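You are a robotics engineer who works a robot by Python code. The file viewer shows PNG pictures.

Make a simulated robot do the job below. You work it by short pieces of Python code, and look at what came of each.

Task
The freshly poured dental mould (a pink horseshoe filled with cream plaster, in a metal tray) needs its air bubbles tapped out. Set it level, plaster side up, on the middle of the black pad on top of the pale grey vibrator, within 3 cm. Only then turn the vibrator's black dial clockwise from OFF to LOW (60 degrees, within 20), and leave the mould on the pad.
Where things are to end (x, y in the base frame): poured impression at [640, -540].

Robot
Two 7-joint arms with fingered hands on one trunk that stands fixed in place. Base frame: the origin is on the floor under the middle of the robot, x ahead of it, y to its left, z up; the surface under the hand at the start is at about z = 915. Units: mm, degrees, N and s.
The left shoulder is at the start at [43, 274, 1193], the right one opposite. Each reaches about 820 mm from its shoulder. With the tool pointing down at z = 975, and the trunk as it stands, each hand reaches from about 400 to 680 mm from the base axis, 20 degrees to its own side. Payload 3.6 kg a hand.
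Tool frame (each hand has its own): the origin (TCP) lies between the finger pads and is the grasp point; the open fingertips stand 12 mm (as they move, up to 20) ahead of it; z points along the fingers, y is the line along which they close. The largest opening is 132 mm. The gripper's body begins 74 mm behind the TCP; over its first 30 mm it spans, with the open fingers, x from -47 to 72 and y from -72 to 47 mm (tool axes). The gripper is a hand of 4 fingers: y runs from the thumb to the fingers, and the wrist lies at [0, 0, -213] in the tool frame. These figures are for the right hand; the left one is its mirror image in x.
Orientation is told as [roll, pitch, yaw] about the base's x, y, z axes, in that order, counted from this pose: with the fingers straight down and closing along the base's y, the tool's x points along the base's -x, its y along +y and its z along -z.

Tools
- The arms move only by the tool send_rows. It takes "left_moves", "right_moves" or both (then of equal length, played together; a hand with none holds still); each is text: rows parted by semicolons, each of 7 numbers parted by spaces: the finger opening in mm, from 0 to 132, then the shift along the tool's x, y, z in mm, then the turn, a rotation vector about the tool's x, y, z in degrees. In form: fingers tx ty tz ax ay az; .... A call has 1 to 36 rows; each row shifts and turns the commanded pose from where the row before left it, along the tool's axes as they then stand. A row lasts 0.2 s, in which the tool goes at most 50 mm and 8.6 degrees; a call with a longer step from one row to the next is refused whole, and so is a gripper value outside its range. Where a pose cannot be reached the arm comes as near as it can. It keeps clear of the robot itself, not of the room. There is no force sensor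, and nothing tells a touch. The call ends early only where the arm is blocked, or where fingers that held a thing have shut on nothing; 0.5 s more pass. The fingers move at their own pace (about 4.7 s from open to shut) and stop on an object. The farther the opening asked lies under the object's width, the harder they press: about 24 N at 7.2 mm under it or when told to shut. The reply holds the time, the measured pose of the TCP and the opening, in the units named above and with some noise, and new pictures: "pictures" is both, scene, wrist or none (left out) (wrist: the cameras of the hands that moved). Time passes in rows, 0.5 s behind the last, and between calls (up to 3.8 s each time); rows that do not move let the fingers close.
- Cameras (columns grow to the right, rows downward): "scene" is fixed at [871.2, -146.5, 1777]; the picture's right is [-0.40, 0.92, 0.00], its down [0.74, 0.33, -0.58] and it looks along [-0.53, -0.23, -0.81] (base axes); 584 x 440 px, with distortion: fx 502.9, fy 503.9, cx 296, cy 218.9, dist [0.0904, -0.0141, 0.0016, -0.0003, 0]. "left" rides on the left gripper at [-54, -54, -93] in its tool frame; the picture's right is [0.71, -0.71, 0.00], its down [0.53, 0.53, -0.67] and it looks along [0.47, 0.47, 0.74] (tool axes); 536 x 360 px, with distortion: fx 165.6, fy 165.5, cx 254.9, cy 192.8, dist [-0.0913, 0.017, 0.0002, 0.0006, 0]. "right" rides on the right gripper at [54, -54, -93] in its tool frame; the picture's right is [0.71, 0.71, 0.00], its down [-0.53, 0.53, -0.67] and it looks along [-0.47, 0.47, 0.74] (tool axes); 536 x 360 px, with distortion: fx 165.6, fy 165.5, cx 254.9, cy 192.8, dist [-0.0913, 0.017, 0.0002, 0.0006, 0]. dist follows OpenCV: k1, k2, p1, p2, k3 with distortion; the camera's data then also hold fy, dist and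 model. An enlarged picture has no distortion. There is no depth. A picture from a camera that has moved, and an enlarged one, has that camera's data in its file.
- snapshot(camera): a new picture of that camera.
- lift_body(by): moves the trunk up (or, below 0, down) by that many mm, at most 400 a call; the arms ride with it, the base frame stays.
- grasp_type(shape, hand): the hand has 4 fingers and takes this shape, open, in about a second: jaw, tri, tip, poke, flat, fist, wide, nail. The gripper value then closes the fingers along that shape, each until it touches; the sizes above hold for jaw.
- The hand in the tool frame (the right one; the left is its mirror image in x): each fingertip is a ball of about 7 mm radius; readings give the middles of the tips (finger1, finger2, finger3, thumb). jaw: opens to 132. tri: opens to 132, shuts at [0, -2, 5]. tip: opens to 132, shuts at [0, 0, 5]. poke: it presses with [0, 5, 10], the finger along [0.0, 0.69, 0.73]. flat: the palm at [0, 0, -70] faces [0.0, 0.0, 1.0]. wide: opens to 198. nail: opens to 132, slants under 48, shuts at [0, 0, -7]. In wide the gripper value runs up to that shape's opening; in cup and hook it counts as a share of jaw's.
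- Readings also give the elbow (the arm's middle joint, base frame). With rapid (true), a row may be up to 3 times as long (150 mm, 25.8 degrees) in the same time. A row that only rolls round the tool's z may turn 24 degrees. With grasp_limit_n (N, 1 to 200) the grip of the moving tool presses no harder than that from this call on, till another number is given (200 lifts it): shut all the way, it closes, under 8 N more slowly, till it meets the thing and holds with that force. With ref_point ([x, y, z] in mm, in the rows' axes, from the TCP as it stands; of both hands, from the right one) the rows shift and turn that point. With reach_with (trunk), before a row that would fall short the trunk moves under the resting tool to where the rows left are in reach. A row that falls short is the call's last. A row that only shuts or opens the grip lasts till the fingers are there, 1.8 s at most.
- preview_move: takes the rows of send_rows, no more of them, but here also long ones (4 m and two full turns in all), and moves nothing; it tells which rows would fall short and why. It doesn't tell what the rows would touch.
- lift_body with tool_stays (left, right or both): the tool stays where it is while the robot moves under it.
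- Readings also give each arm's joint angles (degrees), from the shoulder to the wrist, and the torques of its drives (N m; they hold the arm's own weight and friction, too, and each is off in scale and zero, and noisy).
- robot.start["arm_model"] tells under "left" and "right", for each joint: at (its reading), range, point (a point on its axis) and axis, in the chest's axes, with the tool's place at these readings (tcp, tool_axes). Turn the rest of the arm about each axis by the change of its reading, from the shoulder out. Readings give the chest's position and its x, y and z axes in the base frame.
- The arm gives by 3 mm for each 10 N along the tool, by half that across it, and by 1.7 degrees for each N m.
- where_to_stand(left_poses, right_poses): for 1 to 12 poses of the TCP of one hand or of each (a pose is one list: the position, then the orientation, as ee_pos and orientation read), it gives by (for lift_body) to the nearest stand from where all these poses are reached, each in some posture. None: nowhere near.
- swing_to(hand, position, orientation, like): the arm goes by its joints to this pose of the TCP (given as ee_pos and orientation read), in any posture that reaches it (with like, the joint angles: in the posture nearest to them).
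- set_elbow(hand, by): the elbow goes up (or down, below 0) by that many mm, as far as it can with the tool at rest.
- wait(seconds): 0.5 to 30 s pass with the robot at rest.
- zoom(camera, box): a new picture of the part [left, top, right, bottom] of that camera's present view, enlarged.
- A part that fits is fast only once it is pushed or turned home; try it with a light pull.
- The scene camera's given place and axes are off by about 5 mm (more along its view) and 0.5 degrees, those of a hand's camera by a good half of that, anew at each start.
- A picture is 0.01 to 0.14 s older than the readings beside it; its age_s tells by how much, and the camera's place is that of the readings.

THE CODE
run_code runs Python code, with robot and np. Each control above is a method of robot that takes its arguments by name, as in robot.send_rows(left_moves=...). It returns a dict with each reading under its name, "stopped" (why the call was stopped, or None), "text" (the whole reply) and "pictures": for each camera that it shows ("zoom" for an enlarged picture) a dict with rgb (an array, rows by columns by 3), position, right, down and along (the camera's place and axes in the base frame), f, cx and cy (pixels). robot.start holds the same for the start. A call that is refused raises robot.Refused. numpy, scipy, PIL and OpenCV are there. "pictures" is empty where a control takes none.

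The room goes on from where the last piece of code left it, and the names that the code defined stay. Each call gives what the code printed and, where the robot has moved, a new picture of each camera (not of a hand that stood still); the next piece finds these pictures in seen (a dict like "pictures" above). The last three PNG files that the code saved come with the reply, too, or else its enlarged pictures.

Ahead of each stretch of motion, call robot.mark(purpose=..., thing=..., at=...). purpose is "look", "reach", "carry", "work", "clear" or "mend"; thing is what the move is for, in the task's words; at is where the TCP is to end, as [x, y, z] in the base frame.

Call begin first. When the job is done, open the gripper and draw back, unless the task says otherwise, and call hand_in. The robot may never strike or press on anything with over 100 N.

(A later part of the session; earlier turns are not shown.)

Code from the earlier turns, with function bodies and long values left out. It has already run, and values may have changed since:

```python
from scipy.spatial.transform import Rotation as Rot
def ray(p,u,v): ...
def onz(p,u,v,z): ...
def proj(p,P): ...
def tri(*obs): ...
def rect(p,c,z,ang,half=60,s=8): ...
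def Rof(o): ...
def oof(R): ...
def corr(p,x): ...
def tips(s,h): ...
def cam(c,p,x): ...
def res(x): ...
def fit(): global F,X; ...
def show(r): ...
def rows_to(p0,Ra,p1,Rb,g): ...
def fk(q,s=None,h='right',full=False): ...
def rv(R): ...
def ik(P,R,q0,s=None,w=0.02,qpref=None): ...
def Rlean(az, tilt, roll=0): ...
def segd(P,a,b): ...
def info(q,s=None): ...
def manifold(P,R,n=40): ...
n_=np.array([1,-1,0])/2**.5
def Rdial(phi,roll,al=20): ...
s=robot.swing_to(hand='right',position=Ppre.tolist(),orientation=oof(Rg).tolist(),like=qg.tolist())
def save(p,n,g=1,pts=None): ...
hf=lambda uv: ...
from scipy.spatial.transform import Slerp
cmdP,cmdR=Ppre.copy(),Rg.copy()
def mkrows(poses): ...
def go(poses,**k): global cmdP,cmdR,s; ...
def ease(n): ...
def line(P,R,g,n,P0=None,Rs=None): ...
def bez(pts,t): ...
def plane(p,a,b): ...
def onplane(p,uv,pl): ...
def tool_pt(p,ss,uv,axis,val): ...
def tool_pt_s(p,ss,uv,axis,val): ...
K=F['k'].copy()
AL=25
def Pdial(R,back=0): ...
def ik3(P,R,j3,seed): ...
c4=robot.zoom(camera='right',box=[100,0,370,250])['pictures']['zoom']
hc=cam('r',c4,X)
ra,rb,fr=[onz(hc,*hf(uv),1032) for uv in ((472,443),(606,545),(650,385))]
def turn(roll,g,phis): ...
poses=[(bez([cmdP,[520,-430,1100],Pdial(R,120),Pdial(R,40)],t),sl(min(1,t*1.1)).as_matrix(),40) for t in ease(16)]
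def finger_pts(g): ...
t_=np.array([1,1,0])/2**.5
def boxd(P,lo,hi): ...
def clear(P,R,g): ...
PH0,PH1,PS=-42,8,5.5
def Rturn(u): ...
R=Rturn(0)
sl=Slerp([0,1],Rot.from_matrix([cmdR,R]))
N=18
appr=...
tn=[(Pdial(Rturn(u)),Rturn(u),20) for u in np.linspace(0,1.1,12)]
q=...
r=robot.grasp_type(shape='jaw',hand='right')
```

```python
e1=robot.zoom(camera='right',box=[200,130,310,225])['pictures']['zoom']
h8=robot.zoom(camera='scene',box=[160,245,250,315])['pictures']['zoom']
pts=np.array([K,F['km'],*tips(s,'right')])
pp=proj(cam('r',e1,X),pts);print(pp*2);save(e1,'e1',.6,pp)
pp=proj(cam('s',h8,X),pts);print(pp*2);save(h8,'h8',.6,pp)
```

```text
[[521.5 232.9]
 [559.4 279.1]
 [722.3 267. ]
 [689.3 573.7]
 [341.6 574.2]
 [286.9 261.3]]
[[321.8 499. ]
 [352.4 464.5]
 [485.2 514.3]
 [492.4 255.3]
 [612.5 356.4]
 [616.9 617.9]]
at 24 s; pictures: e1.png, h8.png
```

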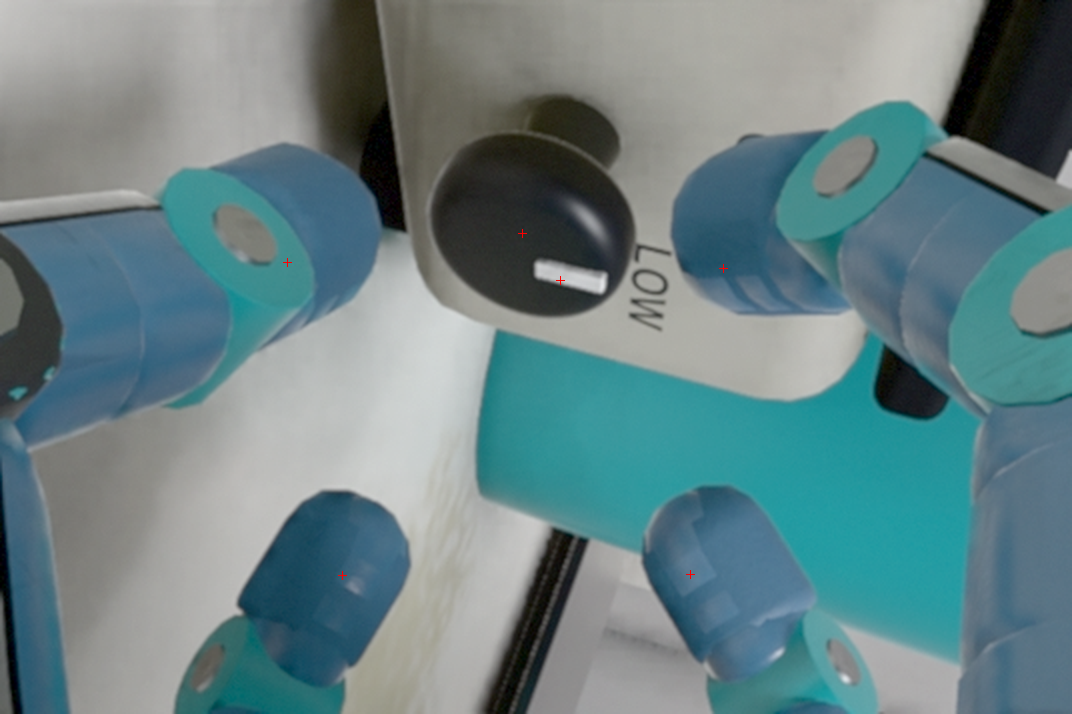

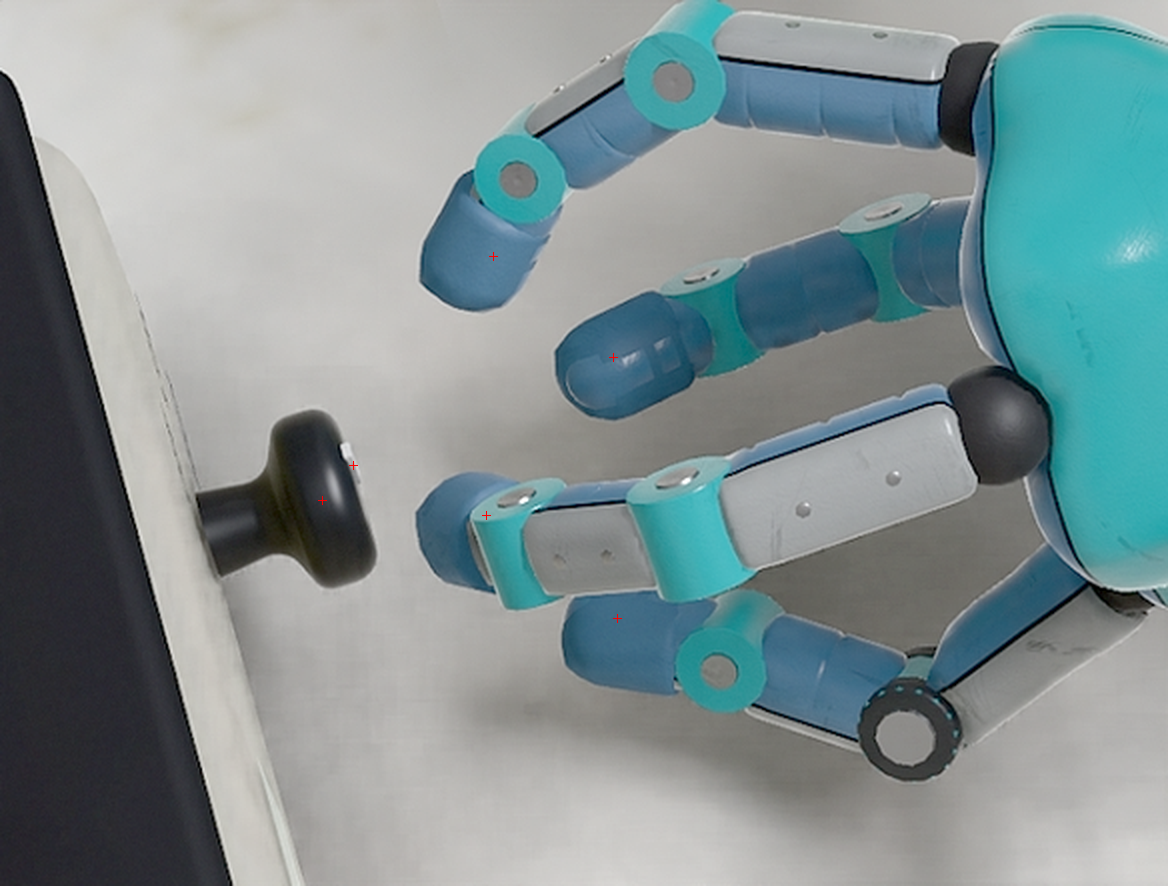

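```python
K=F['k']+[0,0,0.6]-0.4*n_
R=Rturn(0);GD=14
go(line(Pdial(R),R,38,6)+[(Pdial(R),R,GD)],grasp_limit_n=18);s7=s;print(tips(s,'right'))
T=tips(s,'right')-K;print('axial',T@n_,'radial',np.linalg.norm(T-np.outer(T@n_,n_),axis=1))
e2=robot.zoom(camera='right',box=[200,120,320,225])['pictures']['zoom']
h9=robot.zoom(camera='scene',box=[155,250,245,320])['pictures']['zoom']
save(e2,'e2',.6);save(h9,'h9',.6)
```

```text
stopped None cmd [ 535.3 -497.7  956.9] [  66.7   37.3 -166.9]
clock: 26.5
right_ee_pos: [534.0, -499.7, 955.4]
right_orientation: [66.3, 37.4, -167.4]
right_grip_width: 21.2
right_shape: jaw
right_fingertips: [[16.4, 0.7, 4.9], [-0.4, 15.8, 4.3], [-11.7, 0.1, 2.3], [0.0, -16.8, 3.8]]
right_joint angles: [88.2, 61.6, -116.4, 101.0, -146.0, 95.2, -2.8]
right_joint torques: [12.13, 2.91, 4.39, -0.64, -0.2, 0.41, 0.01]
right_elbow: [286.0, -474.6, 1216.7]
right joints allow a turn about the tool's z of: [190.0, -180.0]
trunk travel left (down, up): [-441.0, 235.0]
chest position: [6.6, -0.3, 1163.9]
chest axes: [[0.9997, 0.0, -0.0245], [0.0, 1.0, 0.0001], [0.0245, -0.0001, 0.9997]]
[[ 548.5 -501.3  964.3]
 [ 528.4 -511.5  965.3]
 [ 525.9 -503.7  947.6]
 [ 543.3 -494.3  942. ]]
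axial [ 5.9 -1.1 -8.4 -2.8] radial [12.2 16.6 12.2 16.4]
at 27 s; pictures: scene, right, e2.png, h9.png
```

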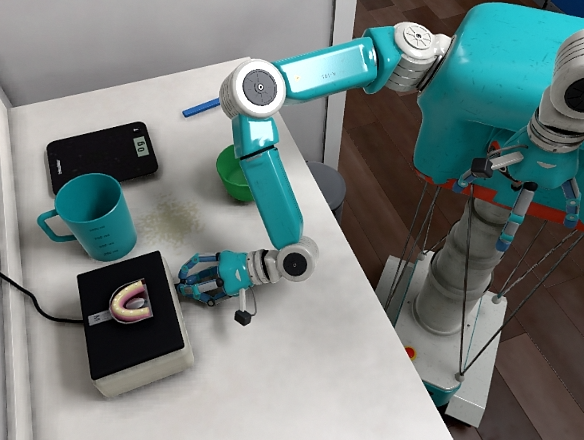

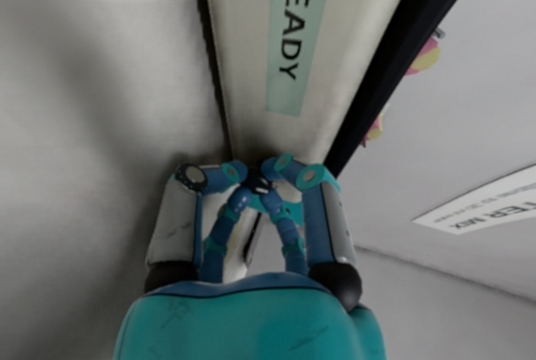

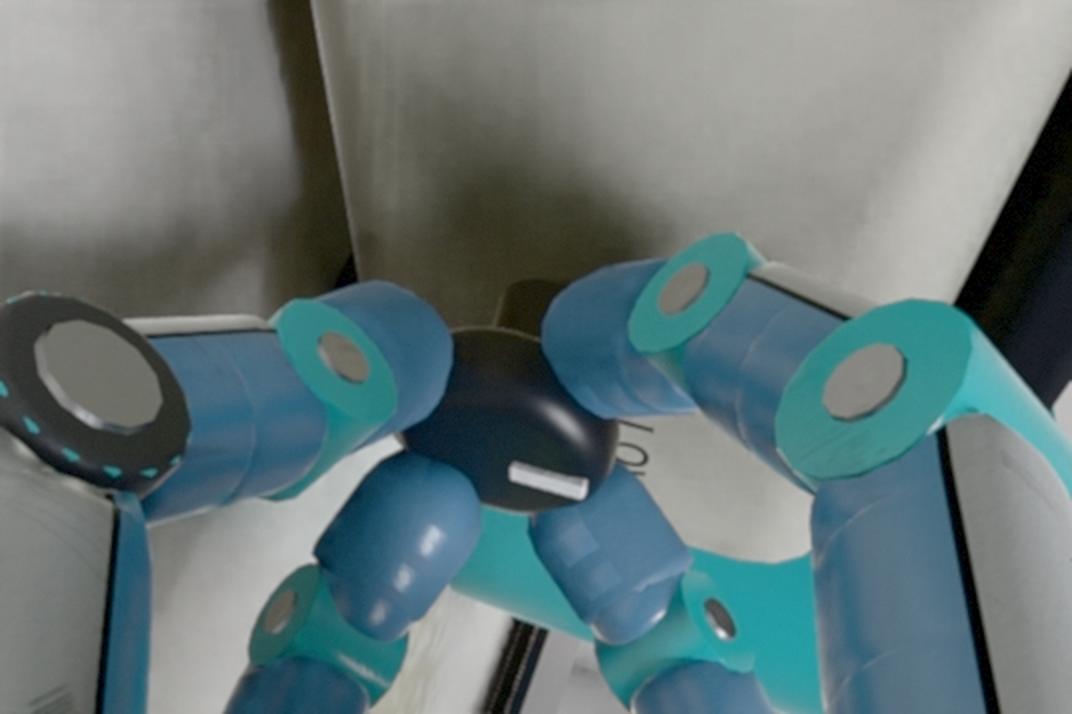

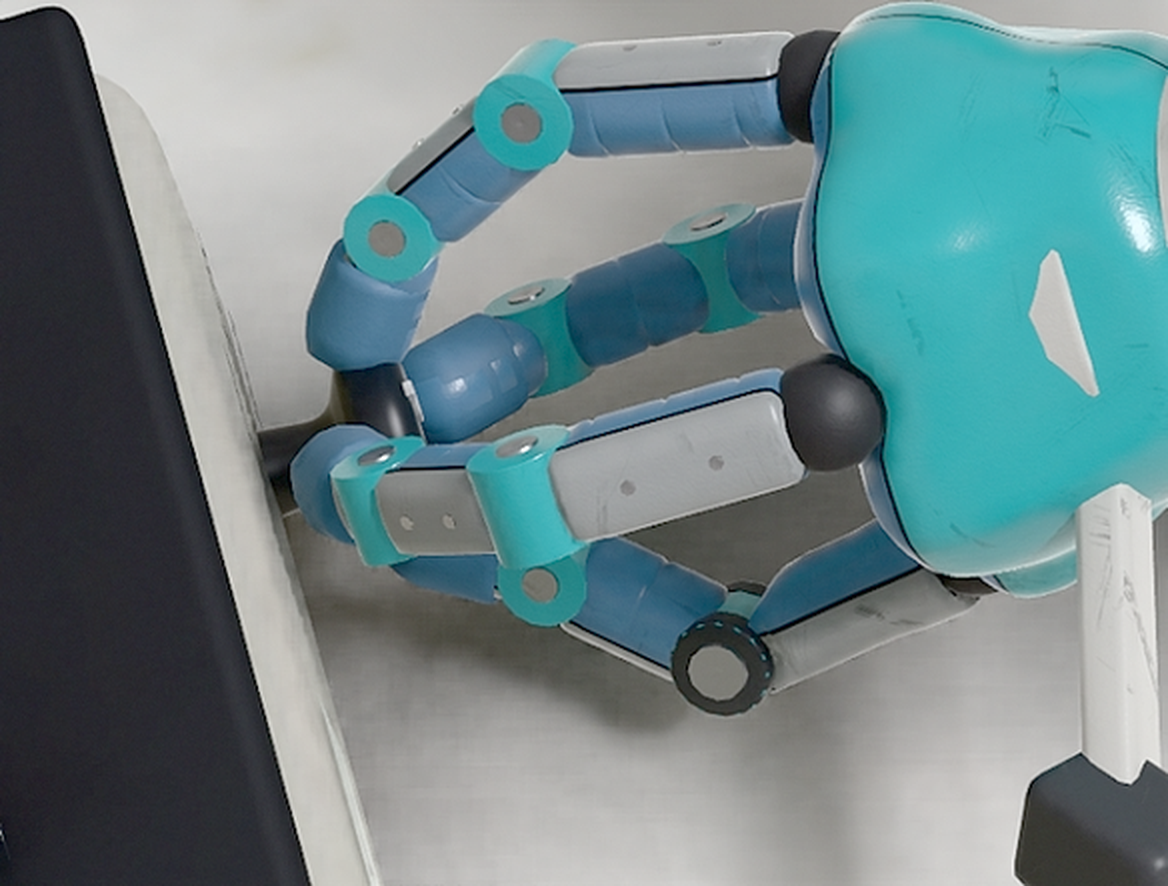

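```python
tn=[(Pdial(Rturn(u)),Rturn(u),GD) for u in ease(14)*1.02]
r=robot.preview_move(right_moves=mkrows(tn));print(r['text'])
if 'every row is in reach' in r['text']:
    robot.mark(purpose='work',thing="vibrator's black dial, from OFF to LOW",at=tn[-1][0].tolist())
    go(tn);s8=s
    T=tips(s,'right')-K;print('axial',T@n_,'radial',np.linalg.norm(T-np.outer(T@n_,n_),axis=1))
    e3=robot.zoom(camera='right',box=[200,120,320,225])['pictures']['zoom']
    h10=robot.zoom(camera='scene',box=[155,250,245,320])['pictures']['zoom']
    mk=np.array([F['k']+Rot.from_rotvec(n_*np.radians(a)).apply(F['km']-F['k']) for a in (0,40,60,80)])
    save(e3,'e3',.6,proj(cam('r',e3,X),mk));save(h10,'h10',.6)
```

```text
every row is in reach
right fingertips at the last pose, as now bent (base frame): [[540.0, -510.0, 970.0], [525.0, -512.0, 952.0], [534.0, -495.0, 946.0], [548.0, -491.0, 960.0]]
stopped None cmd [ 534.  -498.9  957.4] [-30.4  61.1 105.3]
clock: 29.8
right_ee_pos: [533.8, -500.0, 955.9]
right_orientation: [-30.3, 61.1, 105.8]
right_grip_width: 22.0
right_shape: jaw
right_fingertips: [[16.4, 0.7, 4.9], [-0.4, 15.8, 4.3], [-11.1, -0.4, 3.2], [0.0, -14.7, 4.5]]
right_joint angles: [77.9, 78.5, -103.5, 113.5, -163.8, 77.6, 47.8]
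right_joint torques: [11.78, 5.35, 5.94, -1.64, -1.03, 1.14, 0.07]
right_elbow: [214.8, -535.9, 1212.4]
right joints allow a turn about the tool's z of: [120.0, -240.0]
trunk travel left (down, up): [-441.0, 235.0]
chest position: [6.7, -0.4, 1164.3]
chest axes: [[0.9997, 0.0, -0.0245], [0.0, 1.0, 0.0001], [0.0245, -0.0001, 0.9997]]
axial [ 5.9 -2.3 -7.2 -0.8] radial [13.9 17.1 10.5 13.5]
at 30 s; pictures: scene, right, e3.png, h10.png
```

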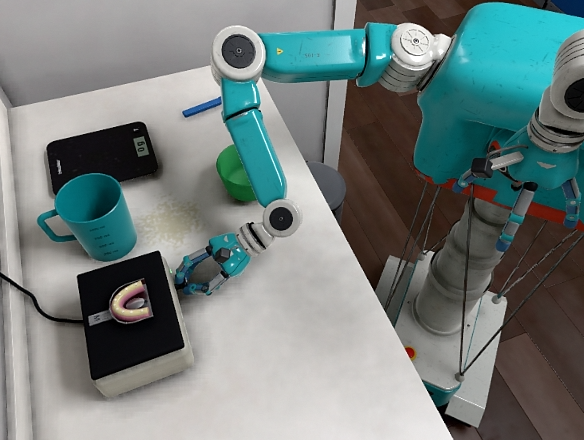

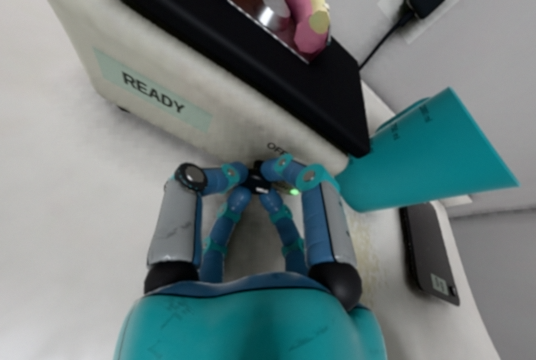

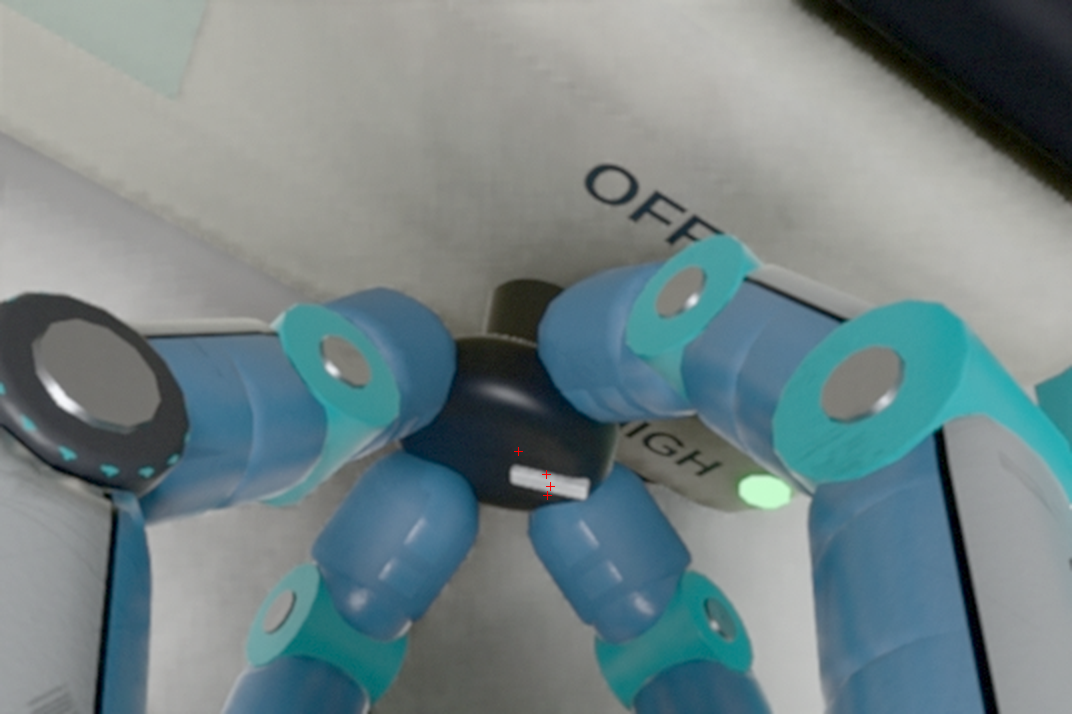

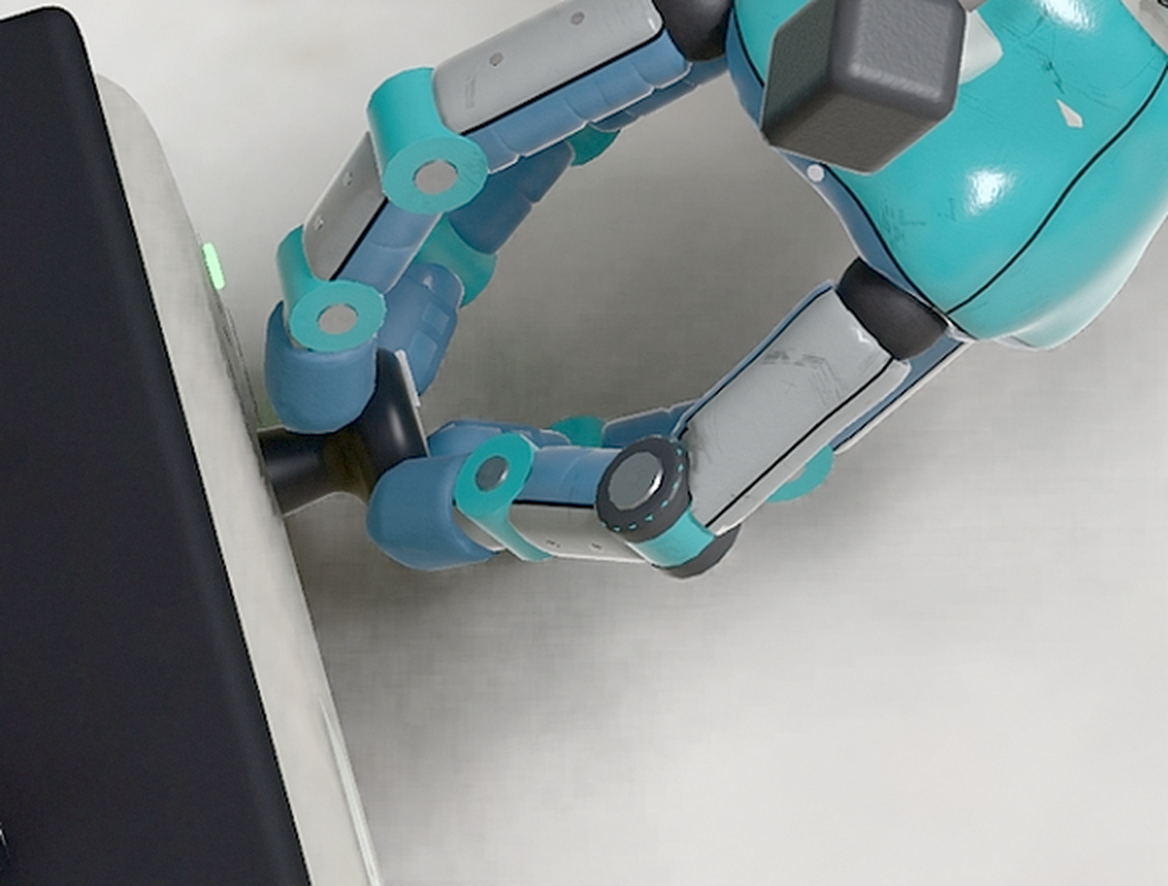

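```python
P0,Rs=cmdP.copy(),cmdR.copy()
Pe=P0-100*n_+[0,0,95];Re=Rdial(0,-180,40)
sl=Slerp([0,1],Rot.from_matrix([Rs,Re]))
poses=[(P0,Rs,35)]
for i,t in enumerate(ease(14)):
    poses.append((bez([P0,P0-60*Rs[:,2],Pe],t),sl(max(0,(t-.15)/.85)).as_matrix(),35 if i<3 else 110))
for i,(P,R_,g) in enumerate(poses): print(P,clear(P,R_,min(g,35+5.6*max(0,i-3))))
r=robot.preview_move(right_moves=mkrows(poses));print(r['text'])
if 'every row is in reach' in r['text']:
    robot.mark(purpose='clear',thing="vibrator's black dial",at=Pe.tolist())
    go(poses);s9=s
    u,v=proj(cam('r',robot.snapshot(camera='right')['pictures']['right'],X),K)[0]
    e4=robot.zoom(camera='right',box=[int(u-40),int(v-32),int(u+45),int(v+28)])['pictures']['zoom']
    h11=robot.zoom(camera='scene',box=[70,240,200,400])['pictures']['zoom']
    save(e4,'e4',.6);save(h11,'h11',.6)
```

```text
[ 534.  -498.9  957.4] [ 4.9  1.3 48.4]
[ 532.8 -497.9  958.1] [ 5.7  2.9 49.5]
[ 529.5 -495.   960.3] [ 7.9  7.3 52.8]
[ 524.5 -490.5  963.9] [11.5 14.  58. ]
[ 518.2 -484.8  969.1] [16.  21.  63.4]
[ 511.  -478.2  975.8] [22.9 28.8 70.4]
[ 503.4 -470.9  984.1] [31.7 37.2 78.6]
[ 495.7 -463.4  993.7] [40.4 46.1 86.8]
[ 488.3 -455.9 1004.3] [49.1 56.8 94.6]
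[ 481.5 -448.7 1015.4] [ 58.3  68.4 102. ]
[ 475.5 -442.1 1026.4] [ 67.6  79.9 109.5]
[ 470.5 -436.5 1036.5] [ 76.   90.4 116.6]
[ 466.6 -432.1 1044.8] [ 82.5  99.1 122.5]
[ 464.2 -429.2 1050.3] [ 86.3 104.9 126.3]
[ 463.3 -428.2 1052.4] [ 86.3 107.1 127.2]
every row is in reach
right fingertips at the last pose, as now bent (base frame): [[474.0, -439.0, 1062.0], [454.0, -442.0, 1050.0], [459.0, -425.0, 1041.0], [476.0, -420.0, 1050.0]]
stopped None cmd [ 463.3 -428.2 1052.4] [ -0.  50. 135.]
clock: 36.0
right_ee_pos: [462.8, -429.1, 1051.7]
right_orientation: [0.0, 50.0, 134.8]
right_grip_width: 110.0
right_shape: jaw
right_fingertips: [[61.7, 0.1, 5.6], [0.3, 61.8, 5.7], [-62.4, -0.1, 4.9], [-1.1, -60.8, 5.8]]
right_joint angles: [96.8, 85.7, -97.3, 130.8, -129.2, 90.2, 24.2]
right_joint torques: [9.1, 0.74, 5.28, -0.77, -0.44, 0.25, 0.11]
right_elbow: [185.9, -539.0, 1274.4]
right joints allow a turn about the tool's z of: [150.0, -210.0]
trunk travel left (down, up): [-441.0, 235.0]
chest position: [5.9, -0.9, 1163.7]
chest axes: [[0.9997, 0.0, -0.0246], [0.0, 1.0, 0.0001], [0.0246, -0.0001, 0.9997]]
at 36 s; pictures: scene, right, e4.png, h11.png
```

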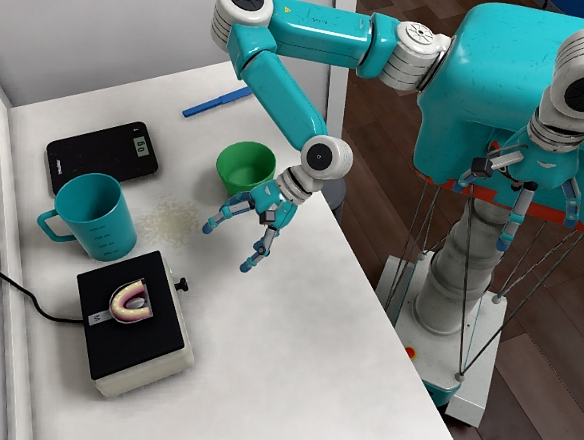

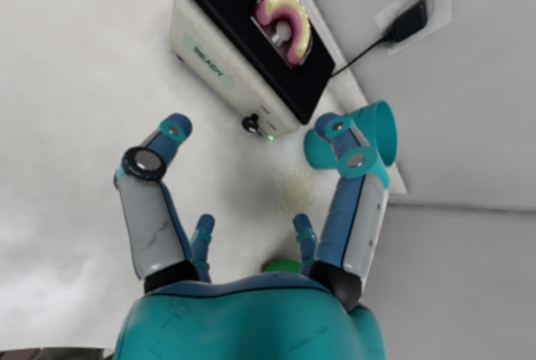

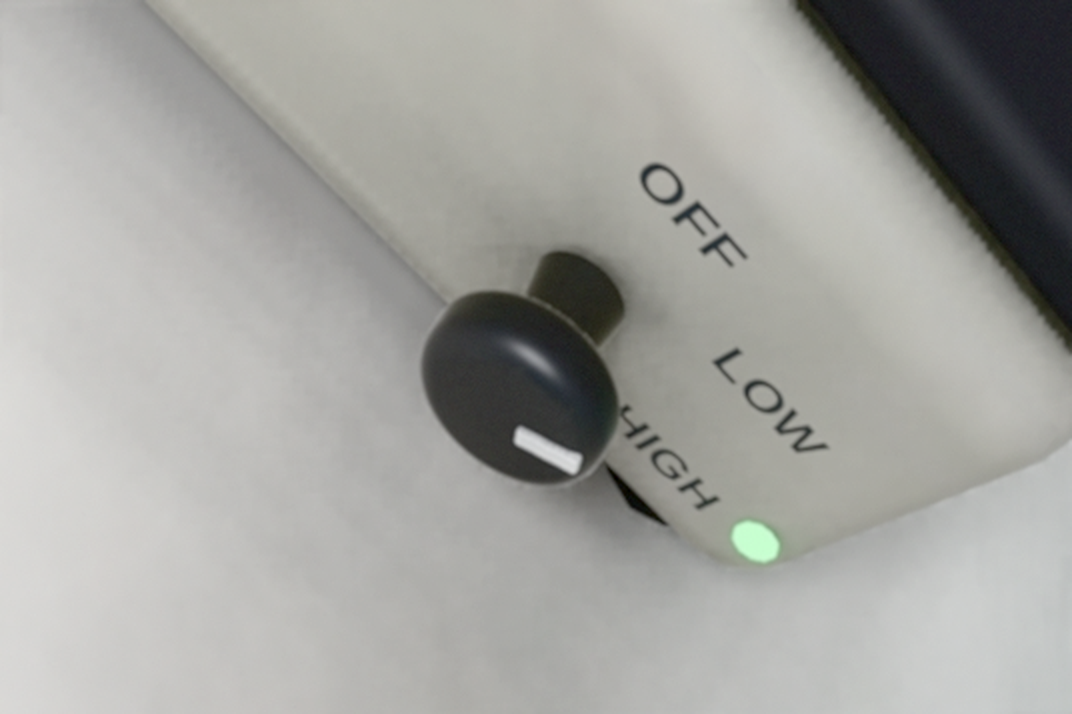

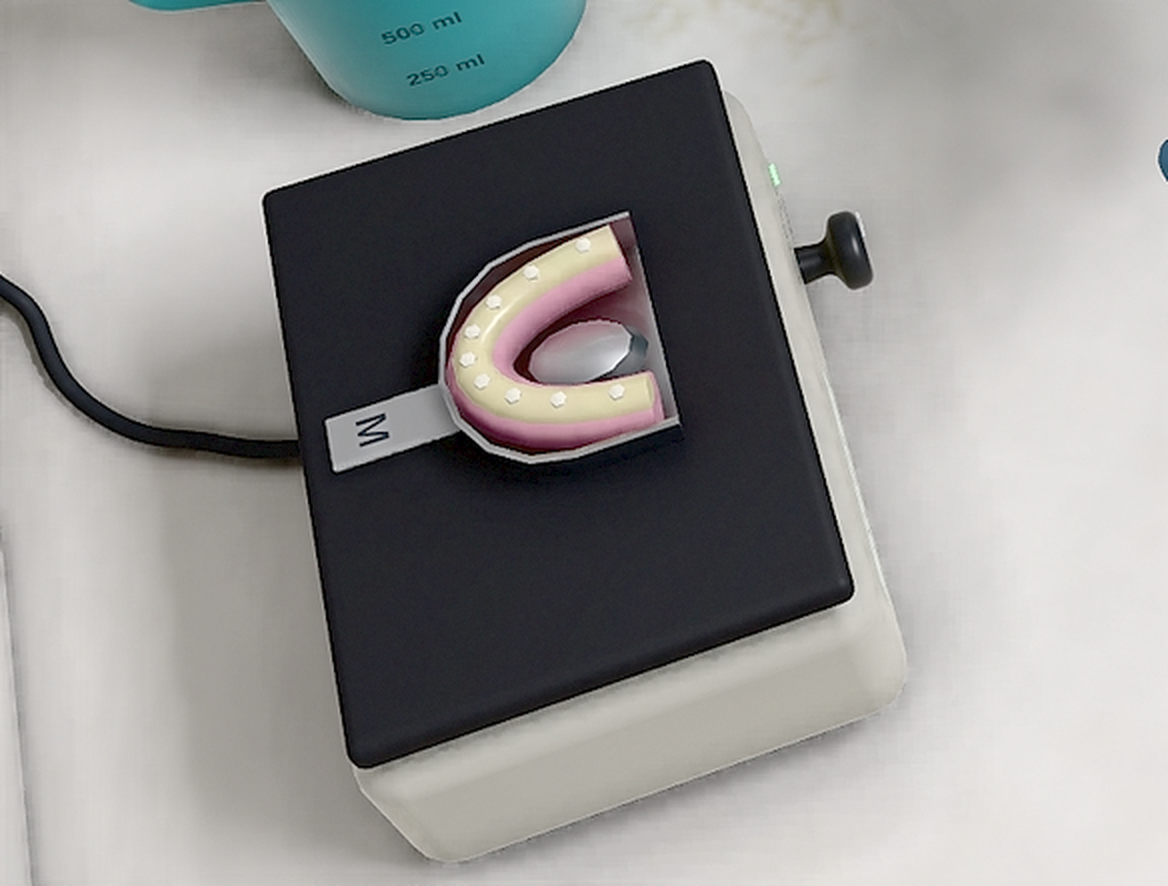

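```python
def ang(p,a,b):
    c=cam('r',p,X);d=onplane(c,hf(b),(F['km'],n_))-onplane(c,hf(a),(F['km'],n_))
    return np.degrees(np.arctan2(-d@t_,d[2]))
print('before',ang(e1,(536,271),(604,285)),'after',ang(e4,(517,436),(578,466)))
sc=cam('s',h11,X)
ra,rb,fr=[onz(sc,*hf(uv),1032) for uv in ((629,213),(678,420),(441,370))]
print('mould centre',((ra+rb)/2+fr)/2,np.linalg.norm(ra-rb))
```

```text
before -4.24450043258898 after 57.98957578555549
mould centre [ 630.8 -533.4 1032. ] 71.5271025777233
at 36 s; pictures: none, as the robot has not moved
```

Request:
hand_in()

```text
Handed in.
```

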